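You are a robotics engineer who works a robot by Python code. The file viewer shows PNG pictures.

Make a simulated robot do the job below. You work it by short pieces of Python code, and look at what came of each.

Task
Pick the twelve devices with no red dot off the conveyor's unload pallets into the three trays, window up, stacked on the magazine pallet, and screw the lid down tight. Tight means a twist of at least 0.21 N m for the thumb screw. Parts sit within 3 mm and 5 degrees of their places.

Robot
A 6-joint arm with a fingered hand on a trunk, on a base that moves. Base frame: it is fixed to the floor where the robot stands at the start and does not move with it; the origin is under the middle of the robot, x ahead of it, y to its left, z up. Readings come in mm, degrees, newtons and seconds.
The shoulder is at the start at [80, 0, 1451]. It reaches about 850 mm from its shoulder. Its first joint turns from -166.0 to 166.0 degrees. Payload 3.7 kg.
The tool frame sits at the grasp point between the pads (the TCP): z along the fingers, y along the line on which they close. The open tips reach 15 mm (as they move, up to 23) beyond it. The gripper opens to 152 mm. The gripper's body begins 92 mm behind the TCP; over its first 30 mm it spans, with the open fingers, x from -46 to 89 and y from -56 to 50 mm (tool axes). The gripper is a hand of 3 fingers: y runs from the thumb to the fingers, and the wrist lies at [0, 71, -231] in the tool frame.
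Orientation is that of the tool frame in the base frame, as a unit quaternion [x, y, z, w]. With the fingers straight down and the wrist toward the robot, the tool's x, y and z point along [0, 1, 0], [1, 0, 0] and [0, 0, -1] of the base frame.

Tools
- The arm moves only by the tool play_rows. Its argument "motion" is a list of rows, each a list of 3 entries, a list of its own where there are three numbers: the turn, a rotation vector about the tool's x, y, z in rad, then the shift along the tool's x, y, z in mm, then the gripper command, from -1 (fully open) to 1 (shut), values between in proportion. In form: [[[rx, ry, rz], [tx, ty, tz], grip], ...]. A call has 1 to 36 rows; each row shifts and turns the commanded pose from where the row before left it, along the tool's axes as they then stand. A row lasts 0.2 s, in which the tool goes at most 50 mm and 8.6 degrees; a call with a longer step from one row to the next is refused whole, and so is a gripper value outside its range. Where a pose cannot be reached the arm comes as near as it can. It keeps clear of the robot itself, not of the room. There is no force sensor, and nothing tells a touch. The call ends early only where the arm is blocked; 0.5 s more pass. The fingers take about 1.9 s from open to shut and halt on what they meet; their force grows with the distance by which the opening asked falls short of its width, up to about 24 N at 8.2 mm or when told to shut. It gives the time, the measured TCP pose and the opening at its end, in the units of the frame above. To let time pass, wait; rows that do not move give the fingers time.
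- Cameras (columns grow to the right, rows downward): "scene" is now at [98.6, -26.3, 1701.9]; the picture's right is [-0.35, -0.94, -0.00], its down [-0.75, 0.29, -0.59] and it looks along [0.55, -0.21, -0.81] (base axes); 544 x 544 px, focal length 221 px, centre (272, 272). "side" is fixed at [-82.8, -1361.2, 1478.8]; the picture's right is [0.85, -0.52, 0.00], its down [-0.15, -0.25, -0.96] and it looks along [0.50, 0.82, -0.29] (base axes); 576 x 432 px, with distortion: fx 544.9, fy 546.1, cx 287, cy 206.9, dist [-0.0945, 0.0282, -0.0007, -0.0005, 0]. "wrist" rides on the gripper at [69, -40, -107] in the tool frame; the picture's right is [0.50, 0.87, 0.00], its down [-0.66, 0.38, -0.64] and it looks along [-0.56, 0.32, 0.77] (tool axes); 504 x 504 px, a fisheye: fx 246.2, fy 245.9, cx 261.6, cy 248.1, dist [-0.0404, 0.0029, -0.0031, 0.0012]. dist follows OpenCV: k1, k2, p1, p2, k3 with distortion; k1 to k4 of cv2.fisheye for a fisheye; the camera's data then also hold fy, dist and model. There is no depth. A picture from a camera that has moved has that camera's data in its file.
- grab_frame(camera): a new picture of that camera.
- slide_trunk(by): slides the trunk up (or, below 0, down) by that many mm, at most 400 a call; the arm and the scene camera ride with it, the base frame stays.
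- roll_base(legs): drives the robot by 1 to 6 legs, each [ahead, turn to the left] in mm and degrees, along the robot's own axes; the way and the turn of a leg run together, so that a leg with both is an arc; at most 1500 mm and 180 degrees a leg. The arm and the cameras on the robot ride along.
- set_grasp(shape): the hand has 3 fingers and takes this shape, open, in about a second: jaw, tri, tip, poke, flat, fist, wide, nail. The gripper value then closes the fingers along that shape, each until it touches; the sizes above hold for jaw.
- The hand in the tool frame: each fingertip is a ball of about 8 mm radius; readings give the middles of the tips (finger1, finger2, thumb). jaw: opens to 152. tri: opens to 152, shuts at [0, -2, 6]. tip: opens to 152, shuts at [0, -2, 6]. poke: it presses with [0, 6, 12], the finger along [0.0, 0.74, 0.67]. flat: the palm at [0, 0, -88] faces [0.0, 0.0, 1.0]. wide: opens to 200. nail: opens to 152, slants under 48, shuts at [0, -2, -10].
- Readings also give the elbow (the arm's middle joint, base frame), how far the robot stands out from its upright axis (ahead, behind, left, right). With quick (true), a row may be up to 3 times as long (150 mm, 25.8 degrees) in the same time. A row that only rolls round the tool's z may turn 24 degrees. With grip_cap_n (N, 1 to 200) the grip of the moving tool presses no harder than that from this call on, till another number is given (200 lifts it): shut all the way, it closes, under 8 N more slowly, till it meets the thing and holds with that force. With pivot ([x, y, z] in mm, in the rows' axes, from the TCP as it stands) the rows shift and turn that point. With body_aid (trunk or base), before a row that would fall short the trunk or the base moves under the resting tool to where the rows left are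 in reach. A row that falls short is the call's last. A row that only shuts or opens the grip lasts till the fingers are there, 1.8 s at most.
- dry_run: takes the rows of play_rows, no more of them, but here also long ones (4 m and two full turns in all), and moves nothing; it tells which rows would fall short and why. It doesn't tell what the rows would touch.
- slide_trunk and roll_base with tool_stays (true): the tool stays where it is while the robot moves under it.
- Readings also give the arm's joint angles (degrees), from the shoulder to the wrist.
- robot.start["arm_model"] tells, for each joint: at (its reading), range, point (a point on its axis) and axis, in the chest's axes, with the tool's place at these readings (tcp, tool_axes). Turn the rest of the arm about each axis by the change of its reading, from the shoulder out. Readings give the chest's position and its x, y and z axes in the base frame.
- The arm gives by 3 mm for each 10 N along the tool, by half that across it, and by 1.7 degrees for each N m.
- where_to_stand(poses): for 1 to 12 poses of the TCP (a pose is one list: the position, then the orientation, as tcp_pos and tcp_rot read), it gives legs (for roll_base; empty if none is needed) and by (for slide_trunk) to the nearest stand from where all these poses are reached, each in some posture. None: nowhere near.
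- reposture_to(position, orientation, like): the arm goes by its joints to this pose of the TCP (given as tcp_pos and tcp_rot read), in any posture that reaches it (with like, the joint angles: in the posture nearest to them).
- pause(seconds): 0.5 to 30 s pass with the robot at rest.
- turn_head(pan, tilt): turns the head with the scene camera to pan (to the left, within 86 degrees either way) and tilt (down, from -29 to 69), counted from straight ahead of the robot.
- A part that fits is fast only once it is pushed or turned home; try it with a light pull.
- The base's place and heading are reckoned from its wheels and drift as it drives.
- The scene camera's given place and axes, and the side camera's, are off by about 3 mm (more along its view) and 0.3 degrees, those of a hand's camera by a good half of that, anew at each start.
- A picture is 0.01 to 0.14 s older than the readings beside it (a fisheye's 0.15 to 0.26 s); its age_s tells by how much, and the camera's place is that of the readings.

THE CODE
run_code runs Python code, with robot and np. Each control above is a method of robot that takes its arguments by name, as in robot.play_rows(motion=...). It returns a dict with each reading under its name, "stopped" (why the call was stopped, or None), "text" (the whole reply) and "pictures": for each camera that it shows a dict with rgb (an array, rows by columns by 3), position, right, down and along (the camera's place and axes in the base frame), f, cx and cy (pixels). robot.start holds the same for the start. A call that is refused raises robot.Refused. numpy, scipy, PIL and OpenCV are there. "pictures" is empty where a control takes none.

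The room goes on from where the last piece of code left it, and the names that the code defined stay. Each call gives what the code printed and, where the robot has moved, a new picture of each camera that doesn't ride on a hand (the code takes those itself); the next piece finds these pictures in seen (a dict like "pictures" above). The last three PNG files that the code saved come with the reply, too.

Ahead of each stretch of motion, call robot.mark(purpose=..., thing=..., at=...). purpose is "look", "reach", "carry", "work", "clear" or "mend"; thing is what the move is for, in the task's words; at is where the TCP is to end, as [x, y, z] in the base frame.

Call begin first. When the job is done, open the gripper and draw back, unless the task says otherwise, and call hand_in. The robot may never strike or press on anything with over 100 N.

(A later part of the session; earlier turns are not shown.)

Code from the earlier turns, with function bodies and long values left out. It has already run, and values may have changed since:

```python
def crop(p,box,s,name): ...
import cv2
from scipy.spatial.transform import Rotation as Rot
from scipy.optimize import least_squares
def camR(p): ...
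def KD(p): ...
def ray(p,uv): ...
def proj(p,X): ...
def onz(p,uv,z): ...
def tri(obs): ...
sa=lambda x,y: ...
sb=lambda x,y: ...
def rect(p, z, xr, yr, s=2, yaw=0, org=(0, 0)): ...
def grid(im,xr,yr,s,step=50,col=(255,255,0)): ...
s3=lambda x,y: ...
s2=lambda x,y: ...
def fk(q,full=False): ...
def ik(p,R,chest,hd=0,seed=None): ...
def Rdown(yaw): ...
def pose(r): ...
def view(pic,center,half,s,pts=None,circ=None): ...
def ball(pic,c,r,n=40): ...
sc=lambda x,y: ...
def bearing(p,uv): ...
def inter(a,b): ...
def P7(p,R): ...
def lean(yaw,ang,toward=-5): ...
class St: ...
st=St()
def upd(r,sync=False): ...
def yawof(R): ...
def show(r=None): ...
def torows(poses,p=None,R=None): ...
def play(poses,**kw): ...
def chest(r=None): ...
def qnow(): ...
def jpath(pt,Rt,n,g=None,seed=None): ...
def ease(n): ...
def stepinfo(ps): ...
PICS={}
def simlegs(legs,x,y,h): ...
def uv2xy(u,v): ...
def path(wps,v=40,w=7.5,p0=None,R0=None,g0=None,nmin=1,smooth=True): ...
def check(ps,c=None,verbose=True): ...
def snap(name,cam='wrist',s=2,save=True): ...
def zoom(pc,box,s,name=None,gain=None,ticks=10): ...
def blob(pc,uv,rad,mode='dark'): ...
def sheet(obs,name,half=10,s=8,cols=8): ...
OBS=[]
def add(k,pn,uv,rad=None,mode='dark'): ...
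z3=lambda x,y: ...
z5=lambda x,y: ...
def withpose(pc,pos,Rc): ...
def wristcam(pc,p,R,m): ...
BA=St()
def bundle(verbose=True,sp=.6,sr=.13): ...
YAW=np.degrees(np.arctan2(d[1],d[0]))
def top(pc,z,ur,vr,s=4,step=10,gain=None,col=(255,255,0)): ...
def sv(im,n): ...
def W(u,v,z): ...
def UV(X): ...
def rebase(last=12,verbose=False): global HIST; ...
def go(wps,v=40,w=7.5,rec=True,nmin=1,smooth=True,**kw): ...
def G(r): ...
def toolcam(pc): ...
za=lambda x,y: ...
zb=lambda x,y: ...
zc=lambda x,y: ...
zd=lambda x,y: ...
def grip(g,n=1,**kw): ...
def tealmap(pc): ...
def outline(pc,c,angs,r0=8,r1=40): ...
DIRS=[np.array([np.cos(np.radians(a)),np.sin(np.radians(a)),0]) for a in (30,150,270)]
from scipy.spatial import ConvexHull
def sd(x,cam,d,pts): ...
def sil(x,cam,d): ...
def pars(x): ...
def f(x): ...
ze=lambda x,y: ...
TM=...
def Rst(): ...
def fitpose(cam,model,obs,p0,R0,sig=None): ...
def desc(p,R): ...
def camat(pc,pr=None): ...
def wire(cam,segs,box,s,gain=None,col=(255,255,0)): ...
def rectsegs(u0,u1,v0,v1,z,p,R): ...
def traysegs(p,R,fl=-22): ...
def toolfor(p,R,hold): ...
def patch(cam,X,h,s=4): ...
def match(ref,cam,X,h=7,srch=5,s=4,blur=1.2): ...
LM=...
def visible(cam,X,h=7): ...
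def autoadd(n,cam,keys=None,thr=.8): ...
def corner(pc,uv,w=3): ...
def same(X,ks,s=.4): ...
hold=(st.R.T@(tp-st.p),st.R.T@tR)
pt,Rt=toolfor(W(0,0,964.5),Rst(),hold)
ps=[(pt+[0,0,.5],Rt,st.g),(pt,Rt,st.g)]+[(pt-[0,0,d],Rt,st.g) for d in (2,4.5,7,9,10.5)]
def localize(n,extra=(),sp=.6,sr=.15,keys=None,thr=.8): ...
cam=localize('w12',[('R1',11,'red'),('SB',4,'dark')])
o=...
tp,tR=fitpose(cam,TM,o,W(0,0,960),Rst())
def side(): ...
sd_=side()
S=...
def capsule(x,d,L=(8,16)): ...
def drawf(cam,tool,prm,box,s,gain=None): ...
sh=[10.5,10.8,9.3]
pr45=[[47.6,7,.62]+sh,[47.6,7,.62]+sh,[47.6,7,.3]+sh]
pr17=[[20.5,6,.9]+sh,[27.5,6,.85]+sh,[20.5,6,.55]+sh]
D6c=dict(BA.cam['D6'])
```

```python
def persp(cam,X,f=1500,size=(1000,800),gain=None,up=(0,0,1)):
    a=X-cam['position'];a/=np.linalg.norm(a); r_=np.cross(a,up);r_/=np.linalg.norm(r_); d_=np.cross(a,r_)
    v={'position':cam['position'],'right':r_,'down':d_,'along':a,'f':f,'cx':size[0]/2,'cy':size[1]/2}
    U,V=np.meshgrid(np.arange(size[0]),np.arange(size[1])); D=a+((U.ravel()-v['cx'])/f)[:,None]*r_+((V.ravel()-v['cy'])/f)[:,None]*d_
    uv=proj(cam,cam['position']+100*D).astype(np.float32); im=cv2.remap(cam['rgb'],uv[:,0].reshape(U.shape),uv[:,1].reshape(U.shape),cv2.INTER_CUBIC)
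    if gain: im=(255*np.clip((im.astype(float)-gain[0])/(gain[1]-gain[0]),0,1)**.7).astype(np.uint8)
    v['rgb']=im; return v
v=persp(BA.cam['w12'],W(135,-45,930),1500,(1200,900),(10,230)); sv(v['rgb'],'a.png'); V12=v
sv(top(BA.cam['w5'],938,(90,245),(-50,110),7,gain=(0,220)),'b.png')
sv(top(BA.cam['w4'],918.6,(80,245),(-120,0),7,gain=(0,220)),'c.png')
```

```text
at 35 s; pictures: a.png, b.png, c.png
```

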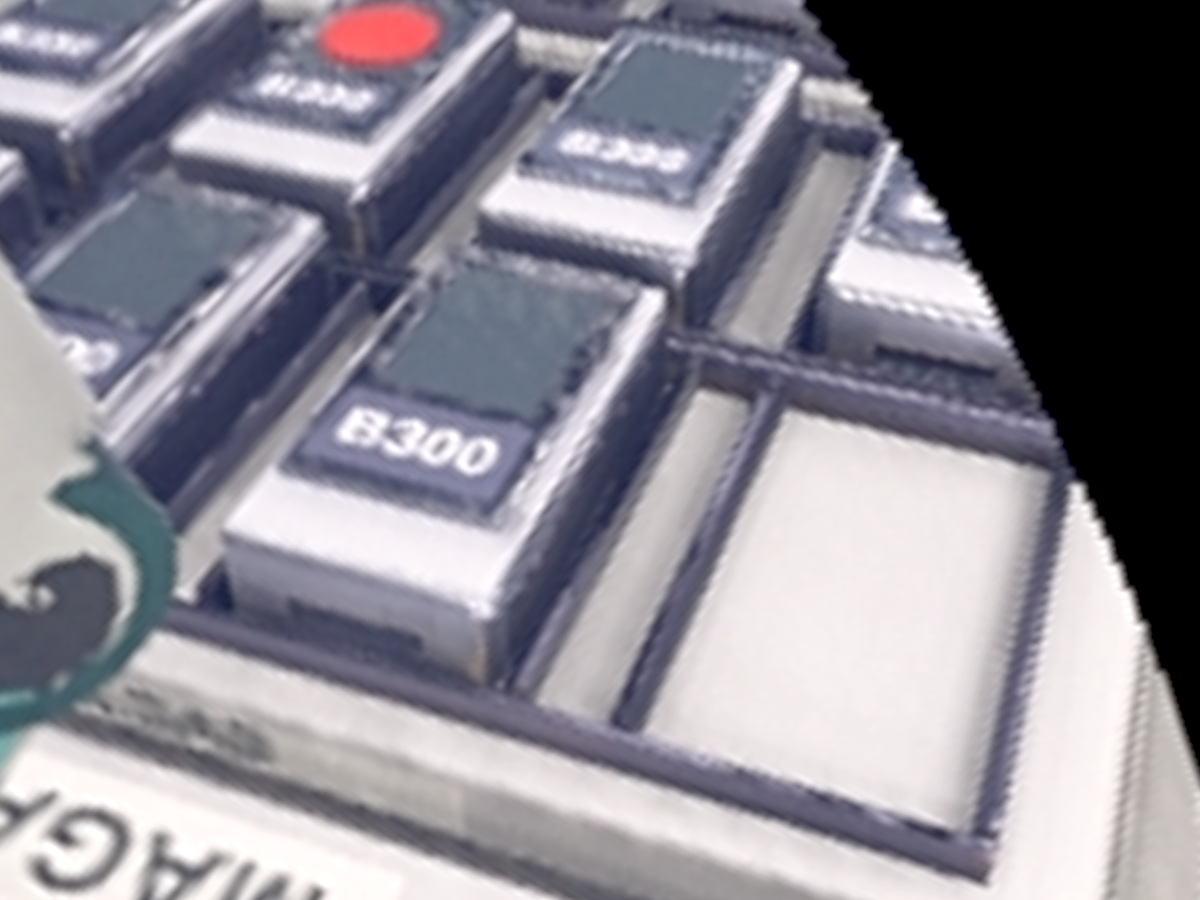

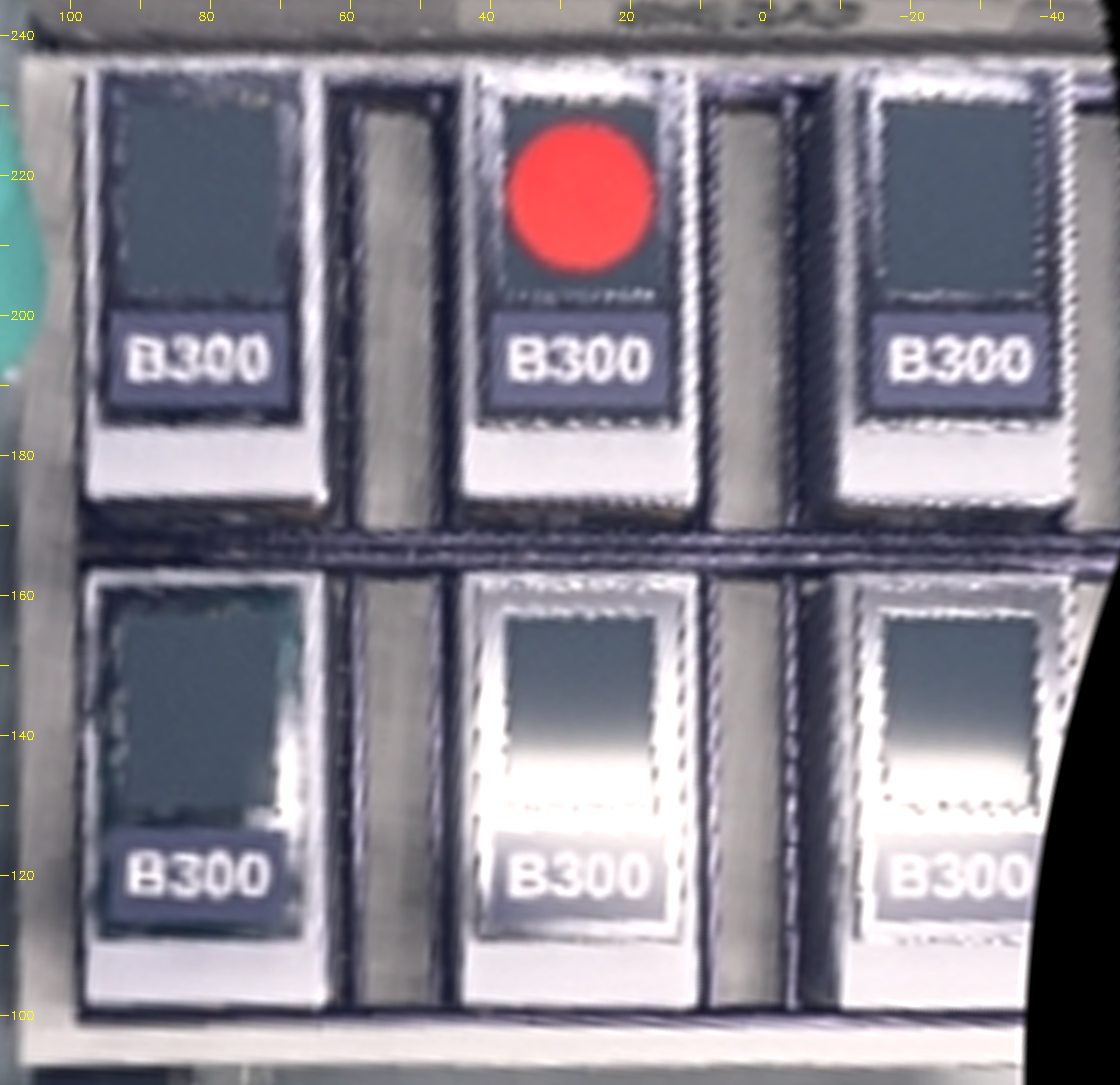

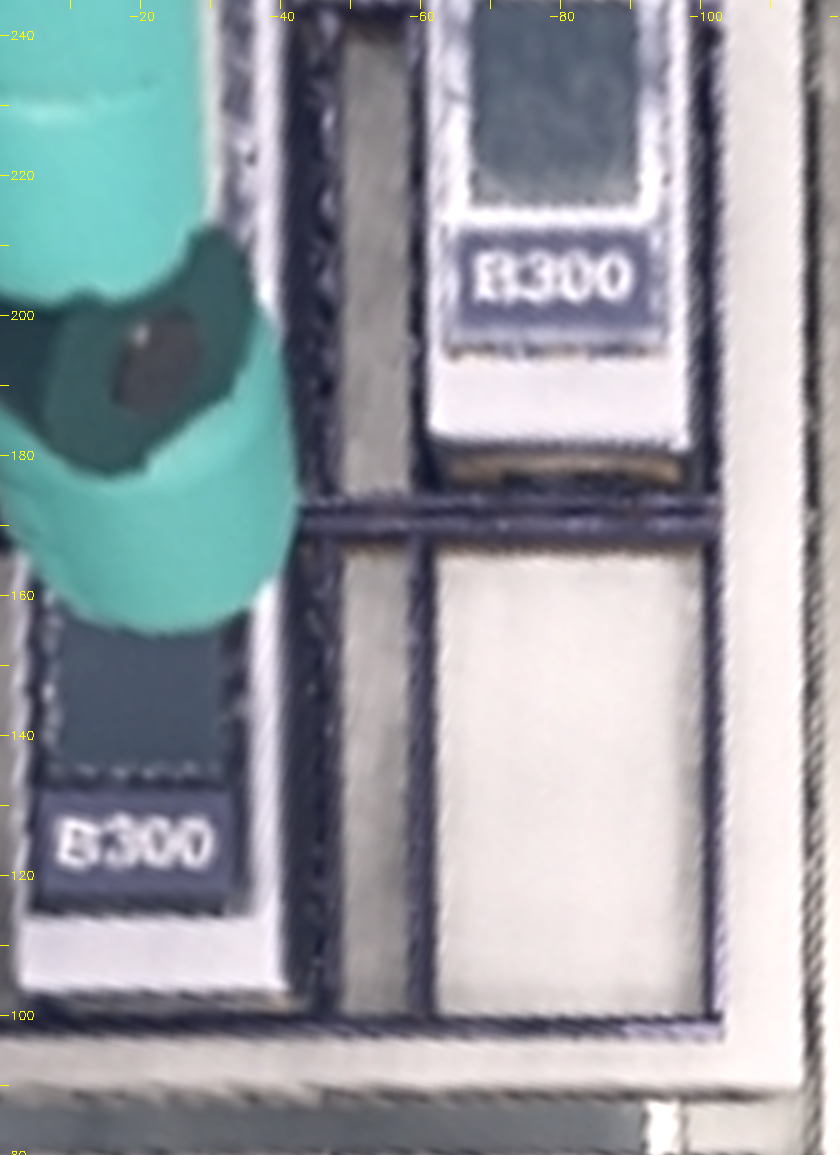

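```python
V4=persp(BA.cam['w4'],W(150,-45,930),2200,(1200,900),(10,230)); sv(V4['rgb'],'b.png')
V11=persp(BA.cam['w11'],W(135,-45,930),1500,(1200,900),(10,230)); sv(V11['rgb'],'c.png')
def boxsegs(hl,hw,z0,z1,p,R):
    a=rectsegs(-hl,hl,-hw,hw,z0,p,R); b=rectsegs(-hl,hl,-hw,hw,z1,p,R); return a+b+[(x[0],y[0]) for x,y in zip(a,b)]
S=boxsegs(31,17,918.6,936.5,W(132.5,-27,0),Rst())+rectsegs(-33.3,33.3,-19,19,918.6,W(133,-81.3,0),Rst())+boxsegs(31,17,918.6,936.5,W(205,-27,0),Rst())
sv(wire(V12,S,(0,0,1200,900),1),'a.png')
sv(wire(V4,S,(0,0,1200,900),1),'b.png')
```

```text
at 35 s; pictures: c.png, a.png, b.png
```

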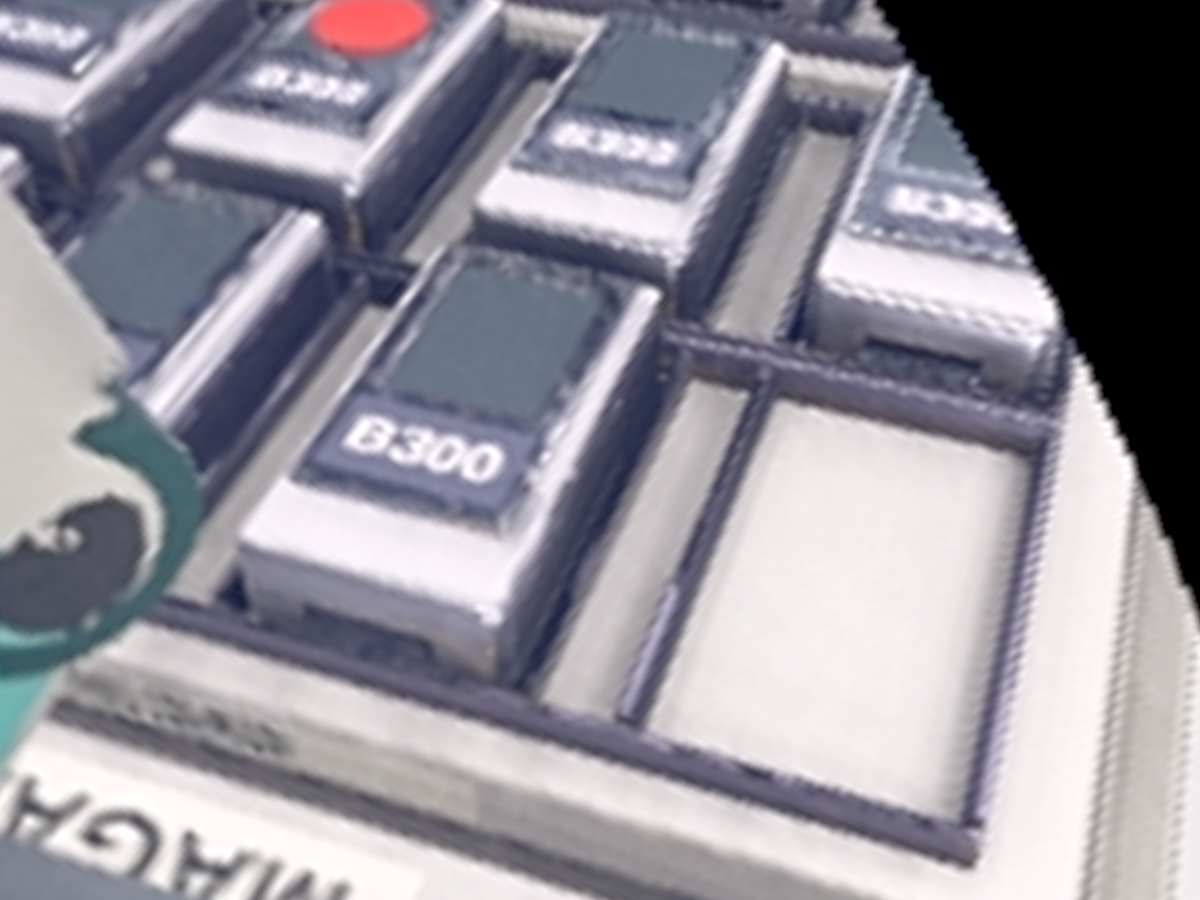

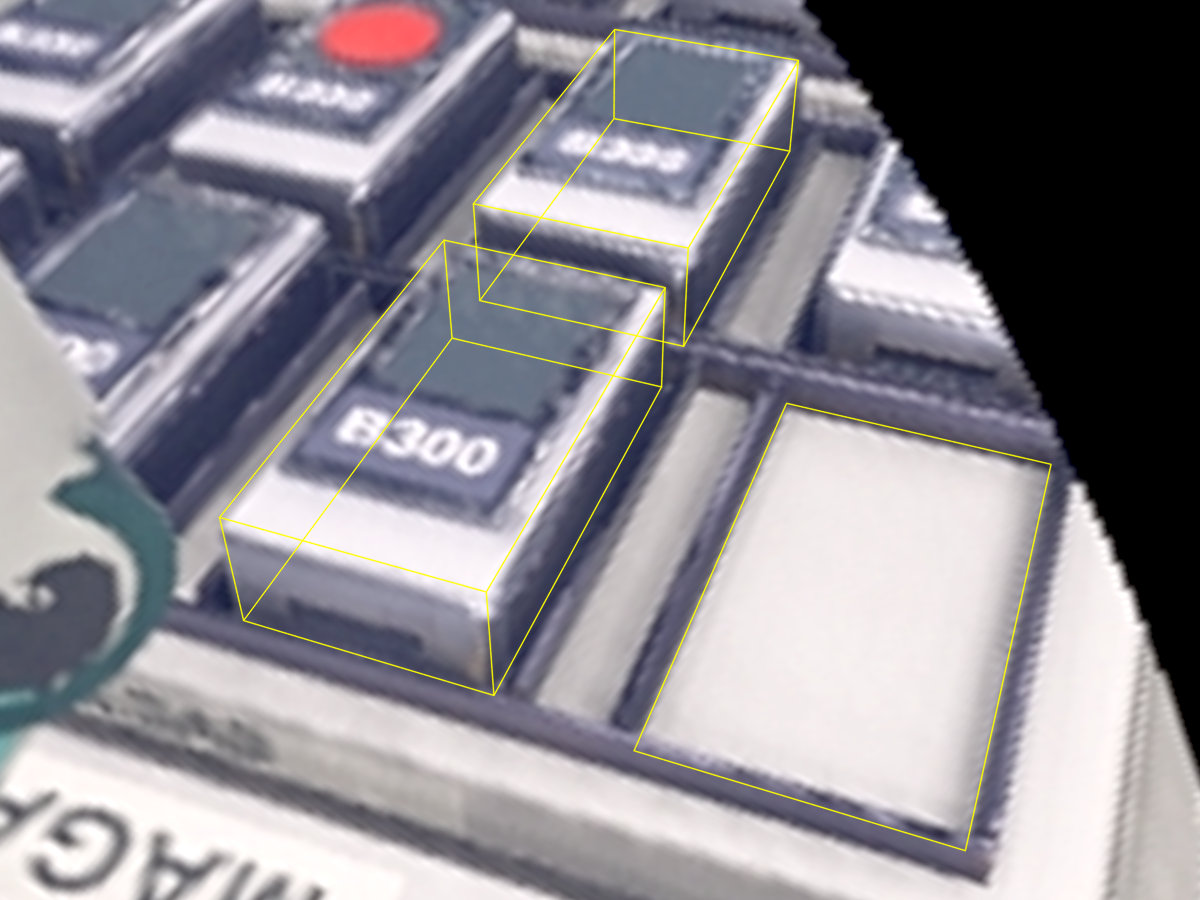

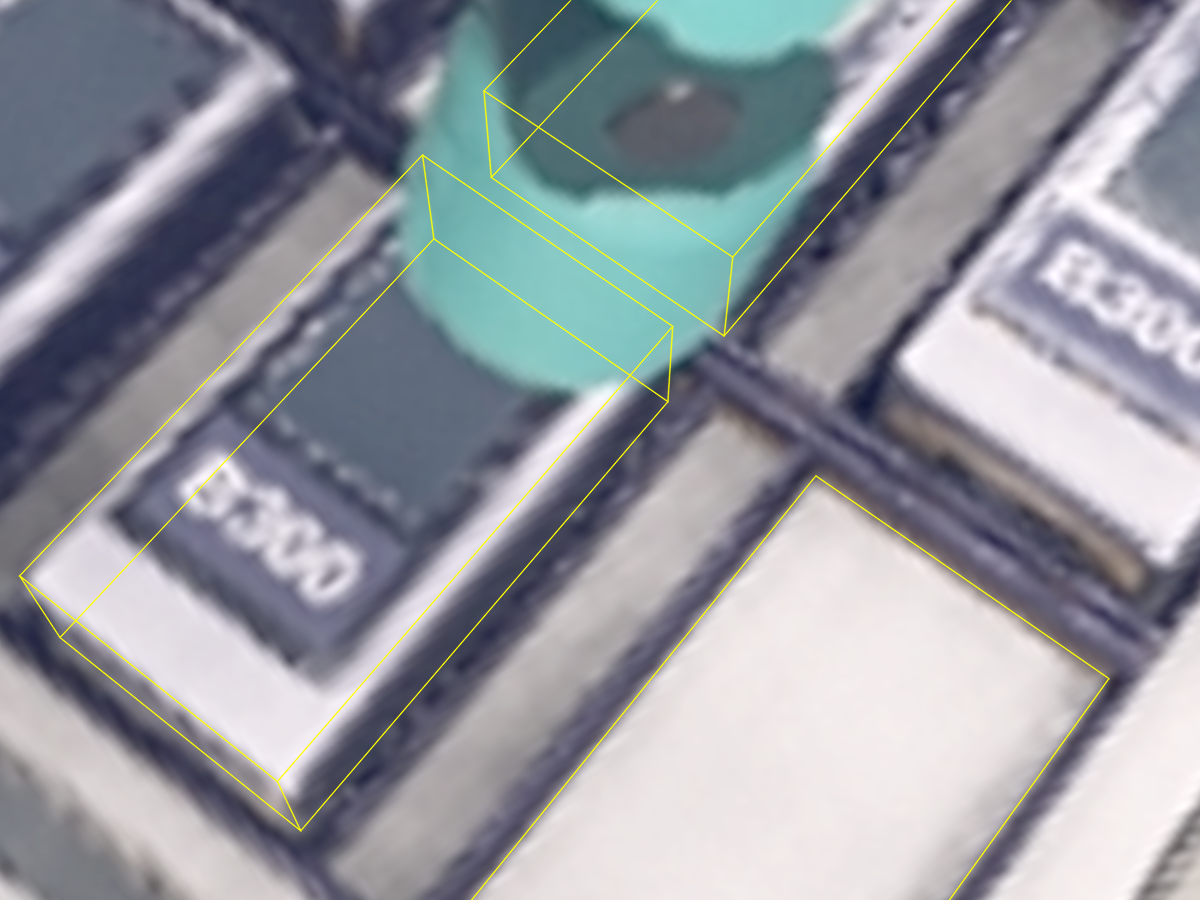

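```python
ZC=8.3; DR=2.3; RB=10.5
def Rax(ax,a): return Rot.from_rotvec(Rst()@np.array(ax,float)*np.radians(a)).as_matrix()
def Rwidth(L=30): return Rax([0,-1,0],L)@Rdown(60+YAW)
def Rlen(T=20): return Rax([1,0,0],T)@Rdown(150+YAW)
PAIR={'w':(2,1),'l':(2,0)}
def mid(kind,r): a,b=PAIR[kind]; return (DIRS[a]+DIRS[b])/2*(r+DR)+[0,0,ZC]
def rfor(width): return (width/2+RB)/.866-DR
def tcpfor(kind,X,R,r): return X-R@mid(kind,r)
def balls(p,R,r): return np.array([p+R@(d*(r+DR)+[0,0,ZC]) for d in DIRS])
print(rfor(34),rfor(62))
for kind,R,r in (('w',Rwidth(),rfor(34)),('l',Rlen(),rfor(62))):
    p=tcpfor(kind,W(0,0,0),R,r); print(kind,UV(balls(p,R,r)),'wrist',UV(p+R@[0,71,-231]))
c0,A=chest(); HD=np.degrees(np.arctan2(A[1,0],A[0,0])); print(c0,HD)
def trunkrange(kind,R,uvz,r):
    p=tcpfor(kind,W(*uvz),R,r); ok=[]; q=np.radians([0,30,0,80,-30,-70,-110 if kind=='w' else -150])
    for hz in range(1160,1481,20):
        qq,e=ik(p,R,np.r_[c0[:2],hz],HD,q)
        if e<.1 and np.degrees(qq[3])>18 and np.degrees(qq[3])<145 and np.degrees(qq[5])>-113 and np.degrees(qq[6])>-170: ok.append((hz,np.degrees(qq).round().astype(int).tolist(),int(fk(qq,True)[1][2][2]+hz)))
    return (ok[0],ok[-1]) if ok else None
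for L in (30,38):
    for uvz in [(371,27,933),(371,27,960),(371,-81,933),(132,81,933),(132,-27,933),(0,96,947),(0,96,985),(0,-96,947),(0,-96,985),(0,96,1035),(0,-96,1035)]: print('w',L,uvz,trunkrange('w',Rwidth(L),uvz,29.5))
for uvz in [(298,81,933),(298,-81,933),(205,-81,933),(0,44,947),(0,-44,947),(0,-44,985),(0,-44,1035),(0,44,1035)]: print('l',uvz,trunkrange('l',Rlen(),uvz,45.6))
```

```text
29.455196304849885 45.62147806004619
w [[-20.63  41.25 -11.91]
 [ 20.63  13.75  11.91]
 [-20.63 -13.75 -11.91]] wrist [-95.78  75.24 221.02]
l [[-41.5    0.     0.  ]
 [ -0.    67.55  24.59]
 [ 41.5    0.    -0.  ]] wrist [-61.49 -25.97 245.21]
[  82.  -367.3 1450. ] -3.571688355922647
w 30 (371, 27, 933) ((1160, [-8, 68, 0, 50, -38, -112, -58], 1063), (1320, [-8, 61, 0, 30, -34, -90, -42], 1184))
w 30 (371, 27, 960) ((1180, [-8, 68, 0, 50, -38, -112, -58], 1087), (1360, [-8, 62, 0, 24, -35, -86, -39], 1232))
w 30 (371, -81, 933) ((1160, [3, 66, 0, 54, -36, -108, -67], 1052), (1360, [3, 61, 0, 21, -35, -76, -45], 1226))
w 30 (132, 81, 933) ((1440, [-23, 11, 0, 95, -36, -111, -39], 1112), (1480, [-23, 11, 0, 87, -35, -104, -34], 1151))
w 30 (132, -27, 933) ((1400, [-5, 8, 0, 108, -37, -110, -59], 1067), (1480, [-5, 6, 0, 94, -35, -96, -49], 1144))
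w 30 (0, 96, 947) None
w 30 (0, 96, 985) None
w 30 (0, -96, 947) ((1380, [10, -11, 0, 138, -35, -110, -76], 1038), (1480, [10, -16, 0, 119, -32, -90, -63], 1142))
w 30 (0, -96, 985) ((1420, [10, -11, 0, 137, -35, -110, -76], 1078), (1480, [10, -15, 0, 127, -33, -98, -67], 1141))
w 30 (0, 96, 1035) None
w 30 (0, -96, 1035) ((1460, [10, -10, 0, 139, -35, -112, -78], 1117), (1480, [10, -12, 0, 136, -34, -108, -74], 1138))
w 38 (371, 27, 933) ((1160, [-8, 60, 0, 65, -39, -111, -57], 1018), (1380, [-8, 52, 0, 32, -37, -79, -33], 1198))
w 38 (371, 27, 960) ((1180, [-8, 60, 0, 65, -39, -111, -58], 1042), (1420, [-8, 54, 0, 24, -38, -74, -29], 1250))
w 38 (371, -81, 933) ((1160, [3, 58, 0, 68, -35, -107, -66], 1010), (1400, [3, 51, 0, 31, -36, -70, -41], 1210))
w 38 (132, 81, 933) ((1400, [-25, 8, 0, 105, -40, -111, -38], 1066), (1480, [-25, 6, 0, 90, -37, -98, -27], 1144))
w 38 (132, -27, 933) ((1340, [-6, 7, 0, 121, -39, -112, -61], 1005), (1480, [-6, 1, 0, 97, -36, -88, -42], 1139))
w 38 (0, 96, 947) ((1480, [-43, -11, 0, 111, -37, -112, -15], 1138), (1480, [-43, -11, 0, 111, -37, -112, -15], 1138))
w 38 (0, 96, 985) None
w 38 (0, -96, 947) ((1360, [11, -16, 0, 143, -32, -104, -72], 1022), (1480, [11, -22, 0, 120, -32, -79, -57], 1149))
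w 38 (0, -96, 985) ((1400, [11, -16, 0, 142, -32, -103, -72], 1062), (1480, [11, -21, 0, 128, -31, -86, -61], 1148))
w 38 (0, 96, 1035) None
w 38 (0, -96, 1035) ((1440, [11, -15, 0, 144, -32, -106, -73], 1101), (1480, [11, -19, 0, 137, -31, -97, -68], 1145))
l (298, 81, 933) ((1160, [-4, 61, 0, 71, -5, -99, -141], 1027), (1460, [-4, 51, 0, 26, -7, -44, -135], 1270))
l (298, -81, 933) ((1160, [14, 63, 0, 67, 5, -96, -154], 1036), (1440, [14, 53, 0, 27, 6, -46, -159], 1261))
l (205, -81, 933) ((1180, [16, 48, 0, 98, 6, -113, -154], 979), (1480, [16, 28, 0, 67, 7, -61, -160], 1193))
l (0, 44, 947) ((1340, [-1, 3, 0, 141, -4, -110, -144], 1000), (1480, [-1, -10, 0, 119, -4, -76, -141], 1137))
l (0, -44, 947) ((1340, [20, 4, 0, 139, 8, -110, -157], 1002), (1480, [20, -8, 0, 118, 8, -77, -162], 1137))
l (0, -44, 985) ((1380, [20, 4, 0, 139, 8, -110, -157], 1042), (1480, [20, -6, 0, 124, 8, -85, -161], 1136))
l (0, -44, 1035) ((1420, [20, 6, 0, 140, 9, -112, -157], 1083), (1480, [20, -2, 0, 132, 8, -97, -159], 1137))
l (0, 44, 1035) ((1420, [-1, 4, 0, 142, -4, -112, -144], 1081), (1480, [-1, -4, 0, 134, -4, -97, -143], 1137))
at 35 s; pictures: none, as the robot has not moved
```

```python
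def trunkrange2(p,R,q=None):
    ok=[]; q=np.radians([0,30,0,80,-30,-70,-120])
    for hz in range(1160,1481,10):
        qq,e=ik(p,R,np.r_[c0[:2],hz],HD,q)
        if e<.1 and np.degrees(qq[3])>18 and np.degrees(qq[3])<146 and np.degrees(qq[5])>-114 and np.degrees(qq[6])>-171: ok.append((hz,np.degrees(qq).round().astype(int).tolist(),int(fk(qq,True)[1][2][2]+hz)))
    return (ok[0],ok[-1]) if ok else None
for uvz in [(122,81,941),(122,-27,941),(-10,92,955),(-10,92,1009),(-10,92,1030),(-10,92,1043)]:
    print('B',uvz,trunkrange2(W(*uvz),Rdown(128+YAW)))
for uvz in [(0,87,1009),(0,87,1043)]: print('A',uvz,trunkrange2(W(*uvz),Rdown(150+YAW)))
for uvz in [(0,-8,1010),(0,-8,1030)]: print('tray',uvz,trunkrange2(W(*uvz),Rdown(150+YAW)))
for uvz in [(0,0,1030),(0,0,1050)]: print('lid',uvz,trunkrange2(W(*uvz),Rdown(120+YAW)))
for uvz in [(38,0,1050),(-38,0,1050),(38,0,1130),(-38,0,1130)]: print('screw',uvz,trunkrange2(W(*uvz),Rdown(150+YAW)))
```

```text
B (122, 81, 941) ((1300, [-18, 27, 0, 108, -41, -113, -133], 1011), (1480, [-18, 17, 0, 83, -38, -86, -111], 1162))
B (122, -27, 941) ((1270, [-2, 27, 0, 116, -35, -113, -148], 983), (1480, [-2, 13, 0, 88, -33, -78, -124], 1155))
B (-10, 92, 955) ((1400, [-29, 2, 0, 124, -44, -112, -120], 1060), (1480, [-29, -3, 0, 111, -40, -99, -108], 1137))
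B (-10, 92, 1009) ((1450, [-29, 2, 0, 125, -44, -113, -121], 1110), (1480, [-29, 0, 0, 120, -42, -108, -116], 1138))
B (-10, 92, 1030) ((1470, [-29, 2, 0, 125, -44, -113, -121], 1130), (1480, [-29, 2, 0, 123, -43, -112, -119], 1139))
B (-10, 92, 1043) ((1480, [-29, 3, 0, 125, -44, -114, -121], 1140), (1480, [-29, 3, 0, 125, -44, -114, -121], 1140))
A (0, 87, 1009) ((1390, [-25, 6, 0, 136, -35, -113, -146], 1054), (1480, [-25, -3, 0, 124, -32, -95, -134], 1137))
A (0, 87, 1043) ((1420, [-25, 7, 0, 136, -36, -114, -147], 1085), (1480, [-25, 0, 0, 129, -33, -101, -138], 1138))
tray (0, -8, 1010) ((1370, [-3, 6, 0, 143, -23, -113, -161], 1034), (1480, [-3, -7, 0, 128, -22, -86, -150], 1137))
tray (0, -8, 1030) ((1390, [-3, 6, 0, 143, -23, -113, -161], 1054), (1480, [-3, -6, 0, 131, -22, -91, -152], 1136))
lid (0, 0, 1030) ((1440, [-10, 3, 0, 132, -42, -113, -133], 1101), (1480, [-10, -1, 0, 126, -39, -106, -126], 1138))
lid (0, 0, 1050) ((1460, [-10, 3, 0, 132, -42, -113, -133], 1121), (1480, [-10, 1, 0, 129, -40, -110, -129], 1139))
screw (38, 0, 1050) ((1400, [-4, 12, 0, 137, -24, -113, -161], 1074), (1480, [-4, 2, 0, 127, -22, -95, -153], 1140))
screw (-38, 0, 1050) ((1450, [-7, -6, 0, 145, -24, -104, -155], 1106), (1480, [-7, -10, 0, 140, -24, -96, -152], 1137))
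screw (38, 0, 1130) ((1480, [-4, 12, 0, 137, -24, -113, -161], 1154), (1480, [-4, 12, 0, 137, -24, -113, -161], 1154))
screw (-38, 0, 1130) None
at 35 s; pictures: none, as the robot has not moved
```

```python
HIST=[]
for n in ['w8b','w10','w11']:
    pc=PICS[n]; HIST.append((pc['cmd'],BA.cam[n]['tool'] if n in BA.cam else pose(pc['r'])))
rebase(verbose=True)
SKEW=8
def Bgrasp(dev):
    """dev: (u,v,zball) of the device's middle -> TCP, R, contact r"""
    R=Rdown(120+SKEW+YAW); a1,a2=np.radians(60+SKEW),np.radians(60-SKEW)
    rc=(34+2*RB)/(np.sin(a1)+np.sin(a2)); v=dev[1]+17+RB-rc*np.sin(a1); u=dev[0]-31-RB+rc*np.cos(np.radians(SKEW))
    return W(u,v,dev[2]+ZC),R,rc-DR
pB,RB_,rB=Bgrasp((132.3,80.7+1.2,933)); print(UV(pB),rB,UV(balls(pB,RB_,rB+2.2)))
robot.mark(purpose='clear',thing='first tray',at=(st.p+[0,0,25]).tolist())
grip(G(31))
robot.mark(purpose='reach',thing='device',at=pB.tolist())
go([(st.p+[0,0,14],None,G(rB+2.2)),(W(40,20,992),Rdown(142+YAW),None),(pB+[0,0,36],RB_,None),(pB+[0,0,20],RB_,None)],v=[12,25,35,12]); snap('w13');
```

```text
rebase [ 0.15  0.37 -0.69 -0.12 -0.38 -0.17]
[[ 0.12  0.62  0.48  0.09 -0.01  0.  ]
 [-0.77 -0.86 -0.24 -0.13  0.12 -0.03]
 [ 0.57  0.13 -0.21 -0.09 -0.   -0.2 ]]
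[122.55  79.67 941.3 ] 29.766332145580176 [[ 88.62  74.9  933.  ]
 [135.39 111.44 933.  ]
 [143.65  52.67 933.  ]]
t 35.9 tcp [ 453.6 -413.   957.6] yaw 145.5 z [ 0.02  0.07 -1.  ] err [0.42 1.05 2.64] [ 0.02  0.12 -0.2 ] gap 47.1 stop None
  q [1.0, -9.6, 0.0, 124.9, -15.5, -79.7, -150.9] chest [81.6, -367.3, 1450.0] tips [[27.0, 14.6, 6.1], [-28.8, 15.5, 6.5], [0.0, -30.4, 5.7]]
rows 9 maxerr 0.0 qmin [ -17.   -9.    0.   92.  -38.  -96. -152.] qmax [   1.   18.    0.  127.  -15.  -80. -117.] lowest elbow [ 170. -372. 1107.]
t 38.2 tcp [ 584.5 -338.   959.8] yaw 122.8 z [-0.  0. -1.] err [ 0.98 -0.73 -1.5 ] [ 0.08  0.14 -0.09] gap 49.1 stop None
  q [-17.4, 17.4, 0.0, 92.4, -37.5, -93.7, -117.0] chest [83.8, -367.7, 1450.7] tips [[29.2, 15.9, 6.6], [-28.8, 15.5, 6.5], [-0.4, -31.5, 5.5]]
at 38 s; pictures: scene, side, w13.png
```

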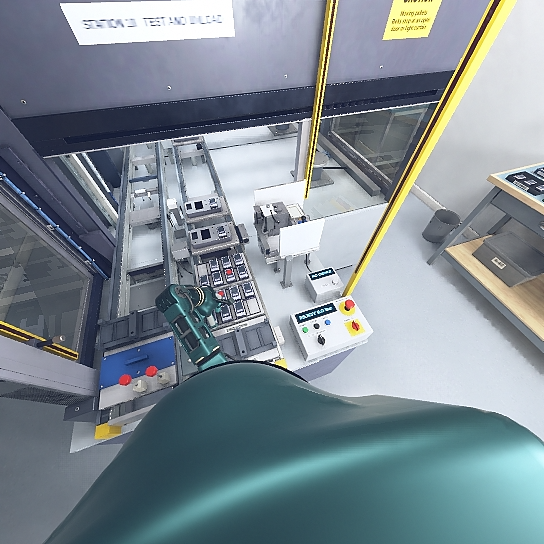

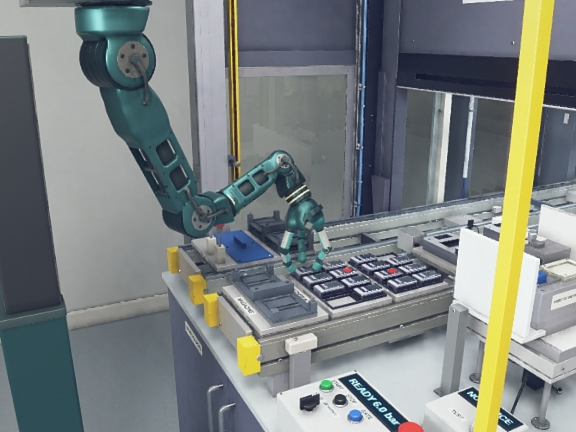

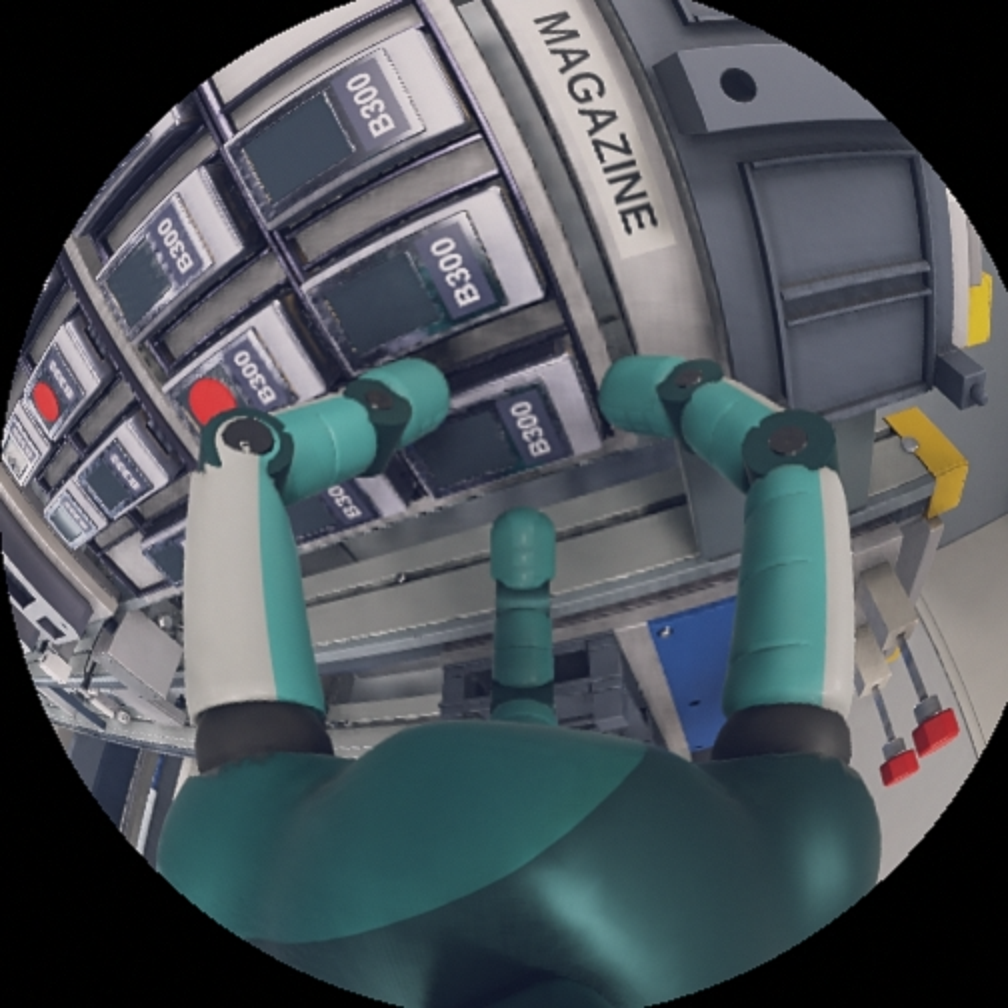

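```python
cam=localize('w13')
autoadd('w13',cam)
add('LFR','w13',s2(665,632));add('R2','w13',s2(47,403),12,'red')
bundle(False); cam=BA.cam['w13']; print(cam['tool'][0]-st.p,np.degrees(Rot.from_matrix(cam['tool'][1]@st.R.T).as_rotvec()))
for k in ['HN','HF','d11','d13','d21','d22','d23','labFL','R1']: print(k,UV(BA.X[k]))
print([(o[0],(proj(cam,BA.X[o[0]])[0]-o[2]).round(1).tolist()) for o in OBS if o[1]=='w13' and o[0] in BA.X])
sv(top(cam,936,(70,245),(-50,120),7,gain=(0,220)),'a.png')
SH=[10.7,11.0,9.4]
def fprm(r): return [[r+DR,ZC,np.radians(43-(r-35)*.55)]+SH]*2+[[r+DR,ZC,np.radians(21-(r-35)*.55)]+SH]
sv(drawf(cam,cam['tool'],fprm(32),(150,150,380,320),5),'b.png')
sd_=side(); sv(drawf(sd_,cam['tool'],fprm(32),(270,225,350,295),12),'c.png')
```

```text
w13 loc [-1.37  1.07 -0.27 -0.03 -0.    0.11] [('labFR2', 0.0), ('d23', 0.1), ('d22', 0.1), ('d11', 0.2), ('d21', 0.1), ('labFL', 0.1)] tool-cmd [-0.4   0.34 -1.77] [0.05 0.14 0.02]
w13 labFR2 0.95 [0.01 0.01] | w13 d13 0.81 [ 0.04 -0.29] | w13 d23 0.89 [-0.09 -0.01] | w13 d22 0.98 [ 0.01 -0.03] | w13 d12 0.83 [-0.16 -0.61] | w13 d11 0.98 [0.15 0.07] | w13 d21 0.86 [ 0.07 -0.01] | w13 labFL 0.88 [-0.06 -0.03] | 
mount [ 1.98 -0.99  0.05  0.03  0.04 -0.03] sd [1.44 1.37 1.56 0.12 0.1  0.1 ]
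[ 0.06 -0.16 -1.58] [0.09 0.13 0.01]
HN [-38.57  -1.66 928.52]
HF [ 37.78  -1.67 928.65]
d11 [120.23  79.12 938.56]
d13 [119.51 -29.15 938.67]
d21 [193.8   78.98 938.47]
d22 [193.7   25.31 938.53]
d23 [193.54 -28.34 938.57]
labFL [ 65.68  29.8  918.69]
R1 [216.08  25.24 938.39]
[('labFR2', [0.0, -0.0]), ('d13', [0.2, 0.1]), ('d23', [-0.0, 0.1]), ('d22', [-0.0, 0.0]), ('d12', [-0.1, 0.0]), ('d11', [0.0, -0.0]), ('d21', [-0.1, -0.1]), ('labFL', [-0.1, 0.0]), ('LFR', [0.4, -0.0]), ('R2', [-0.1, -0.0])]
at 38 s; pictures: a.png, b.png, c.png
```

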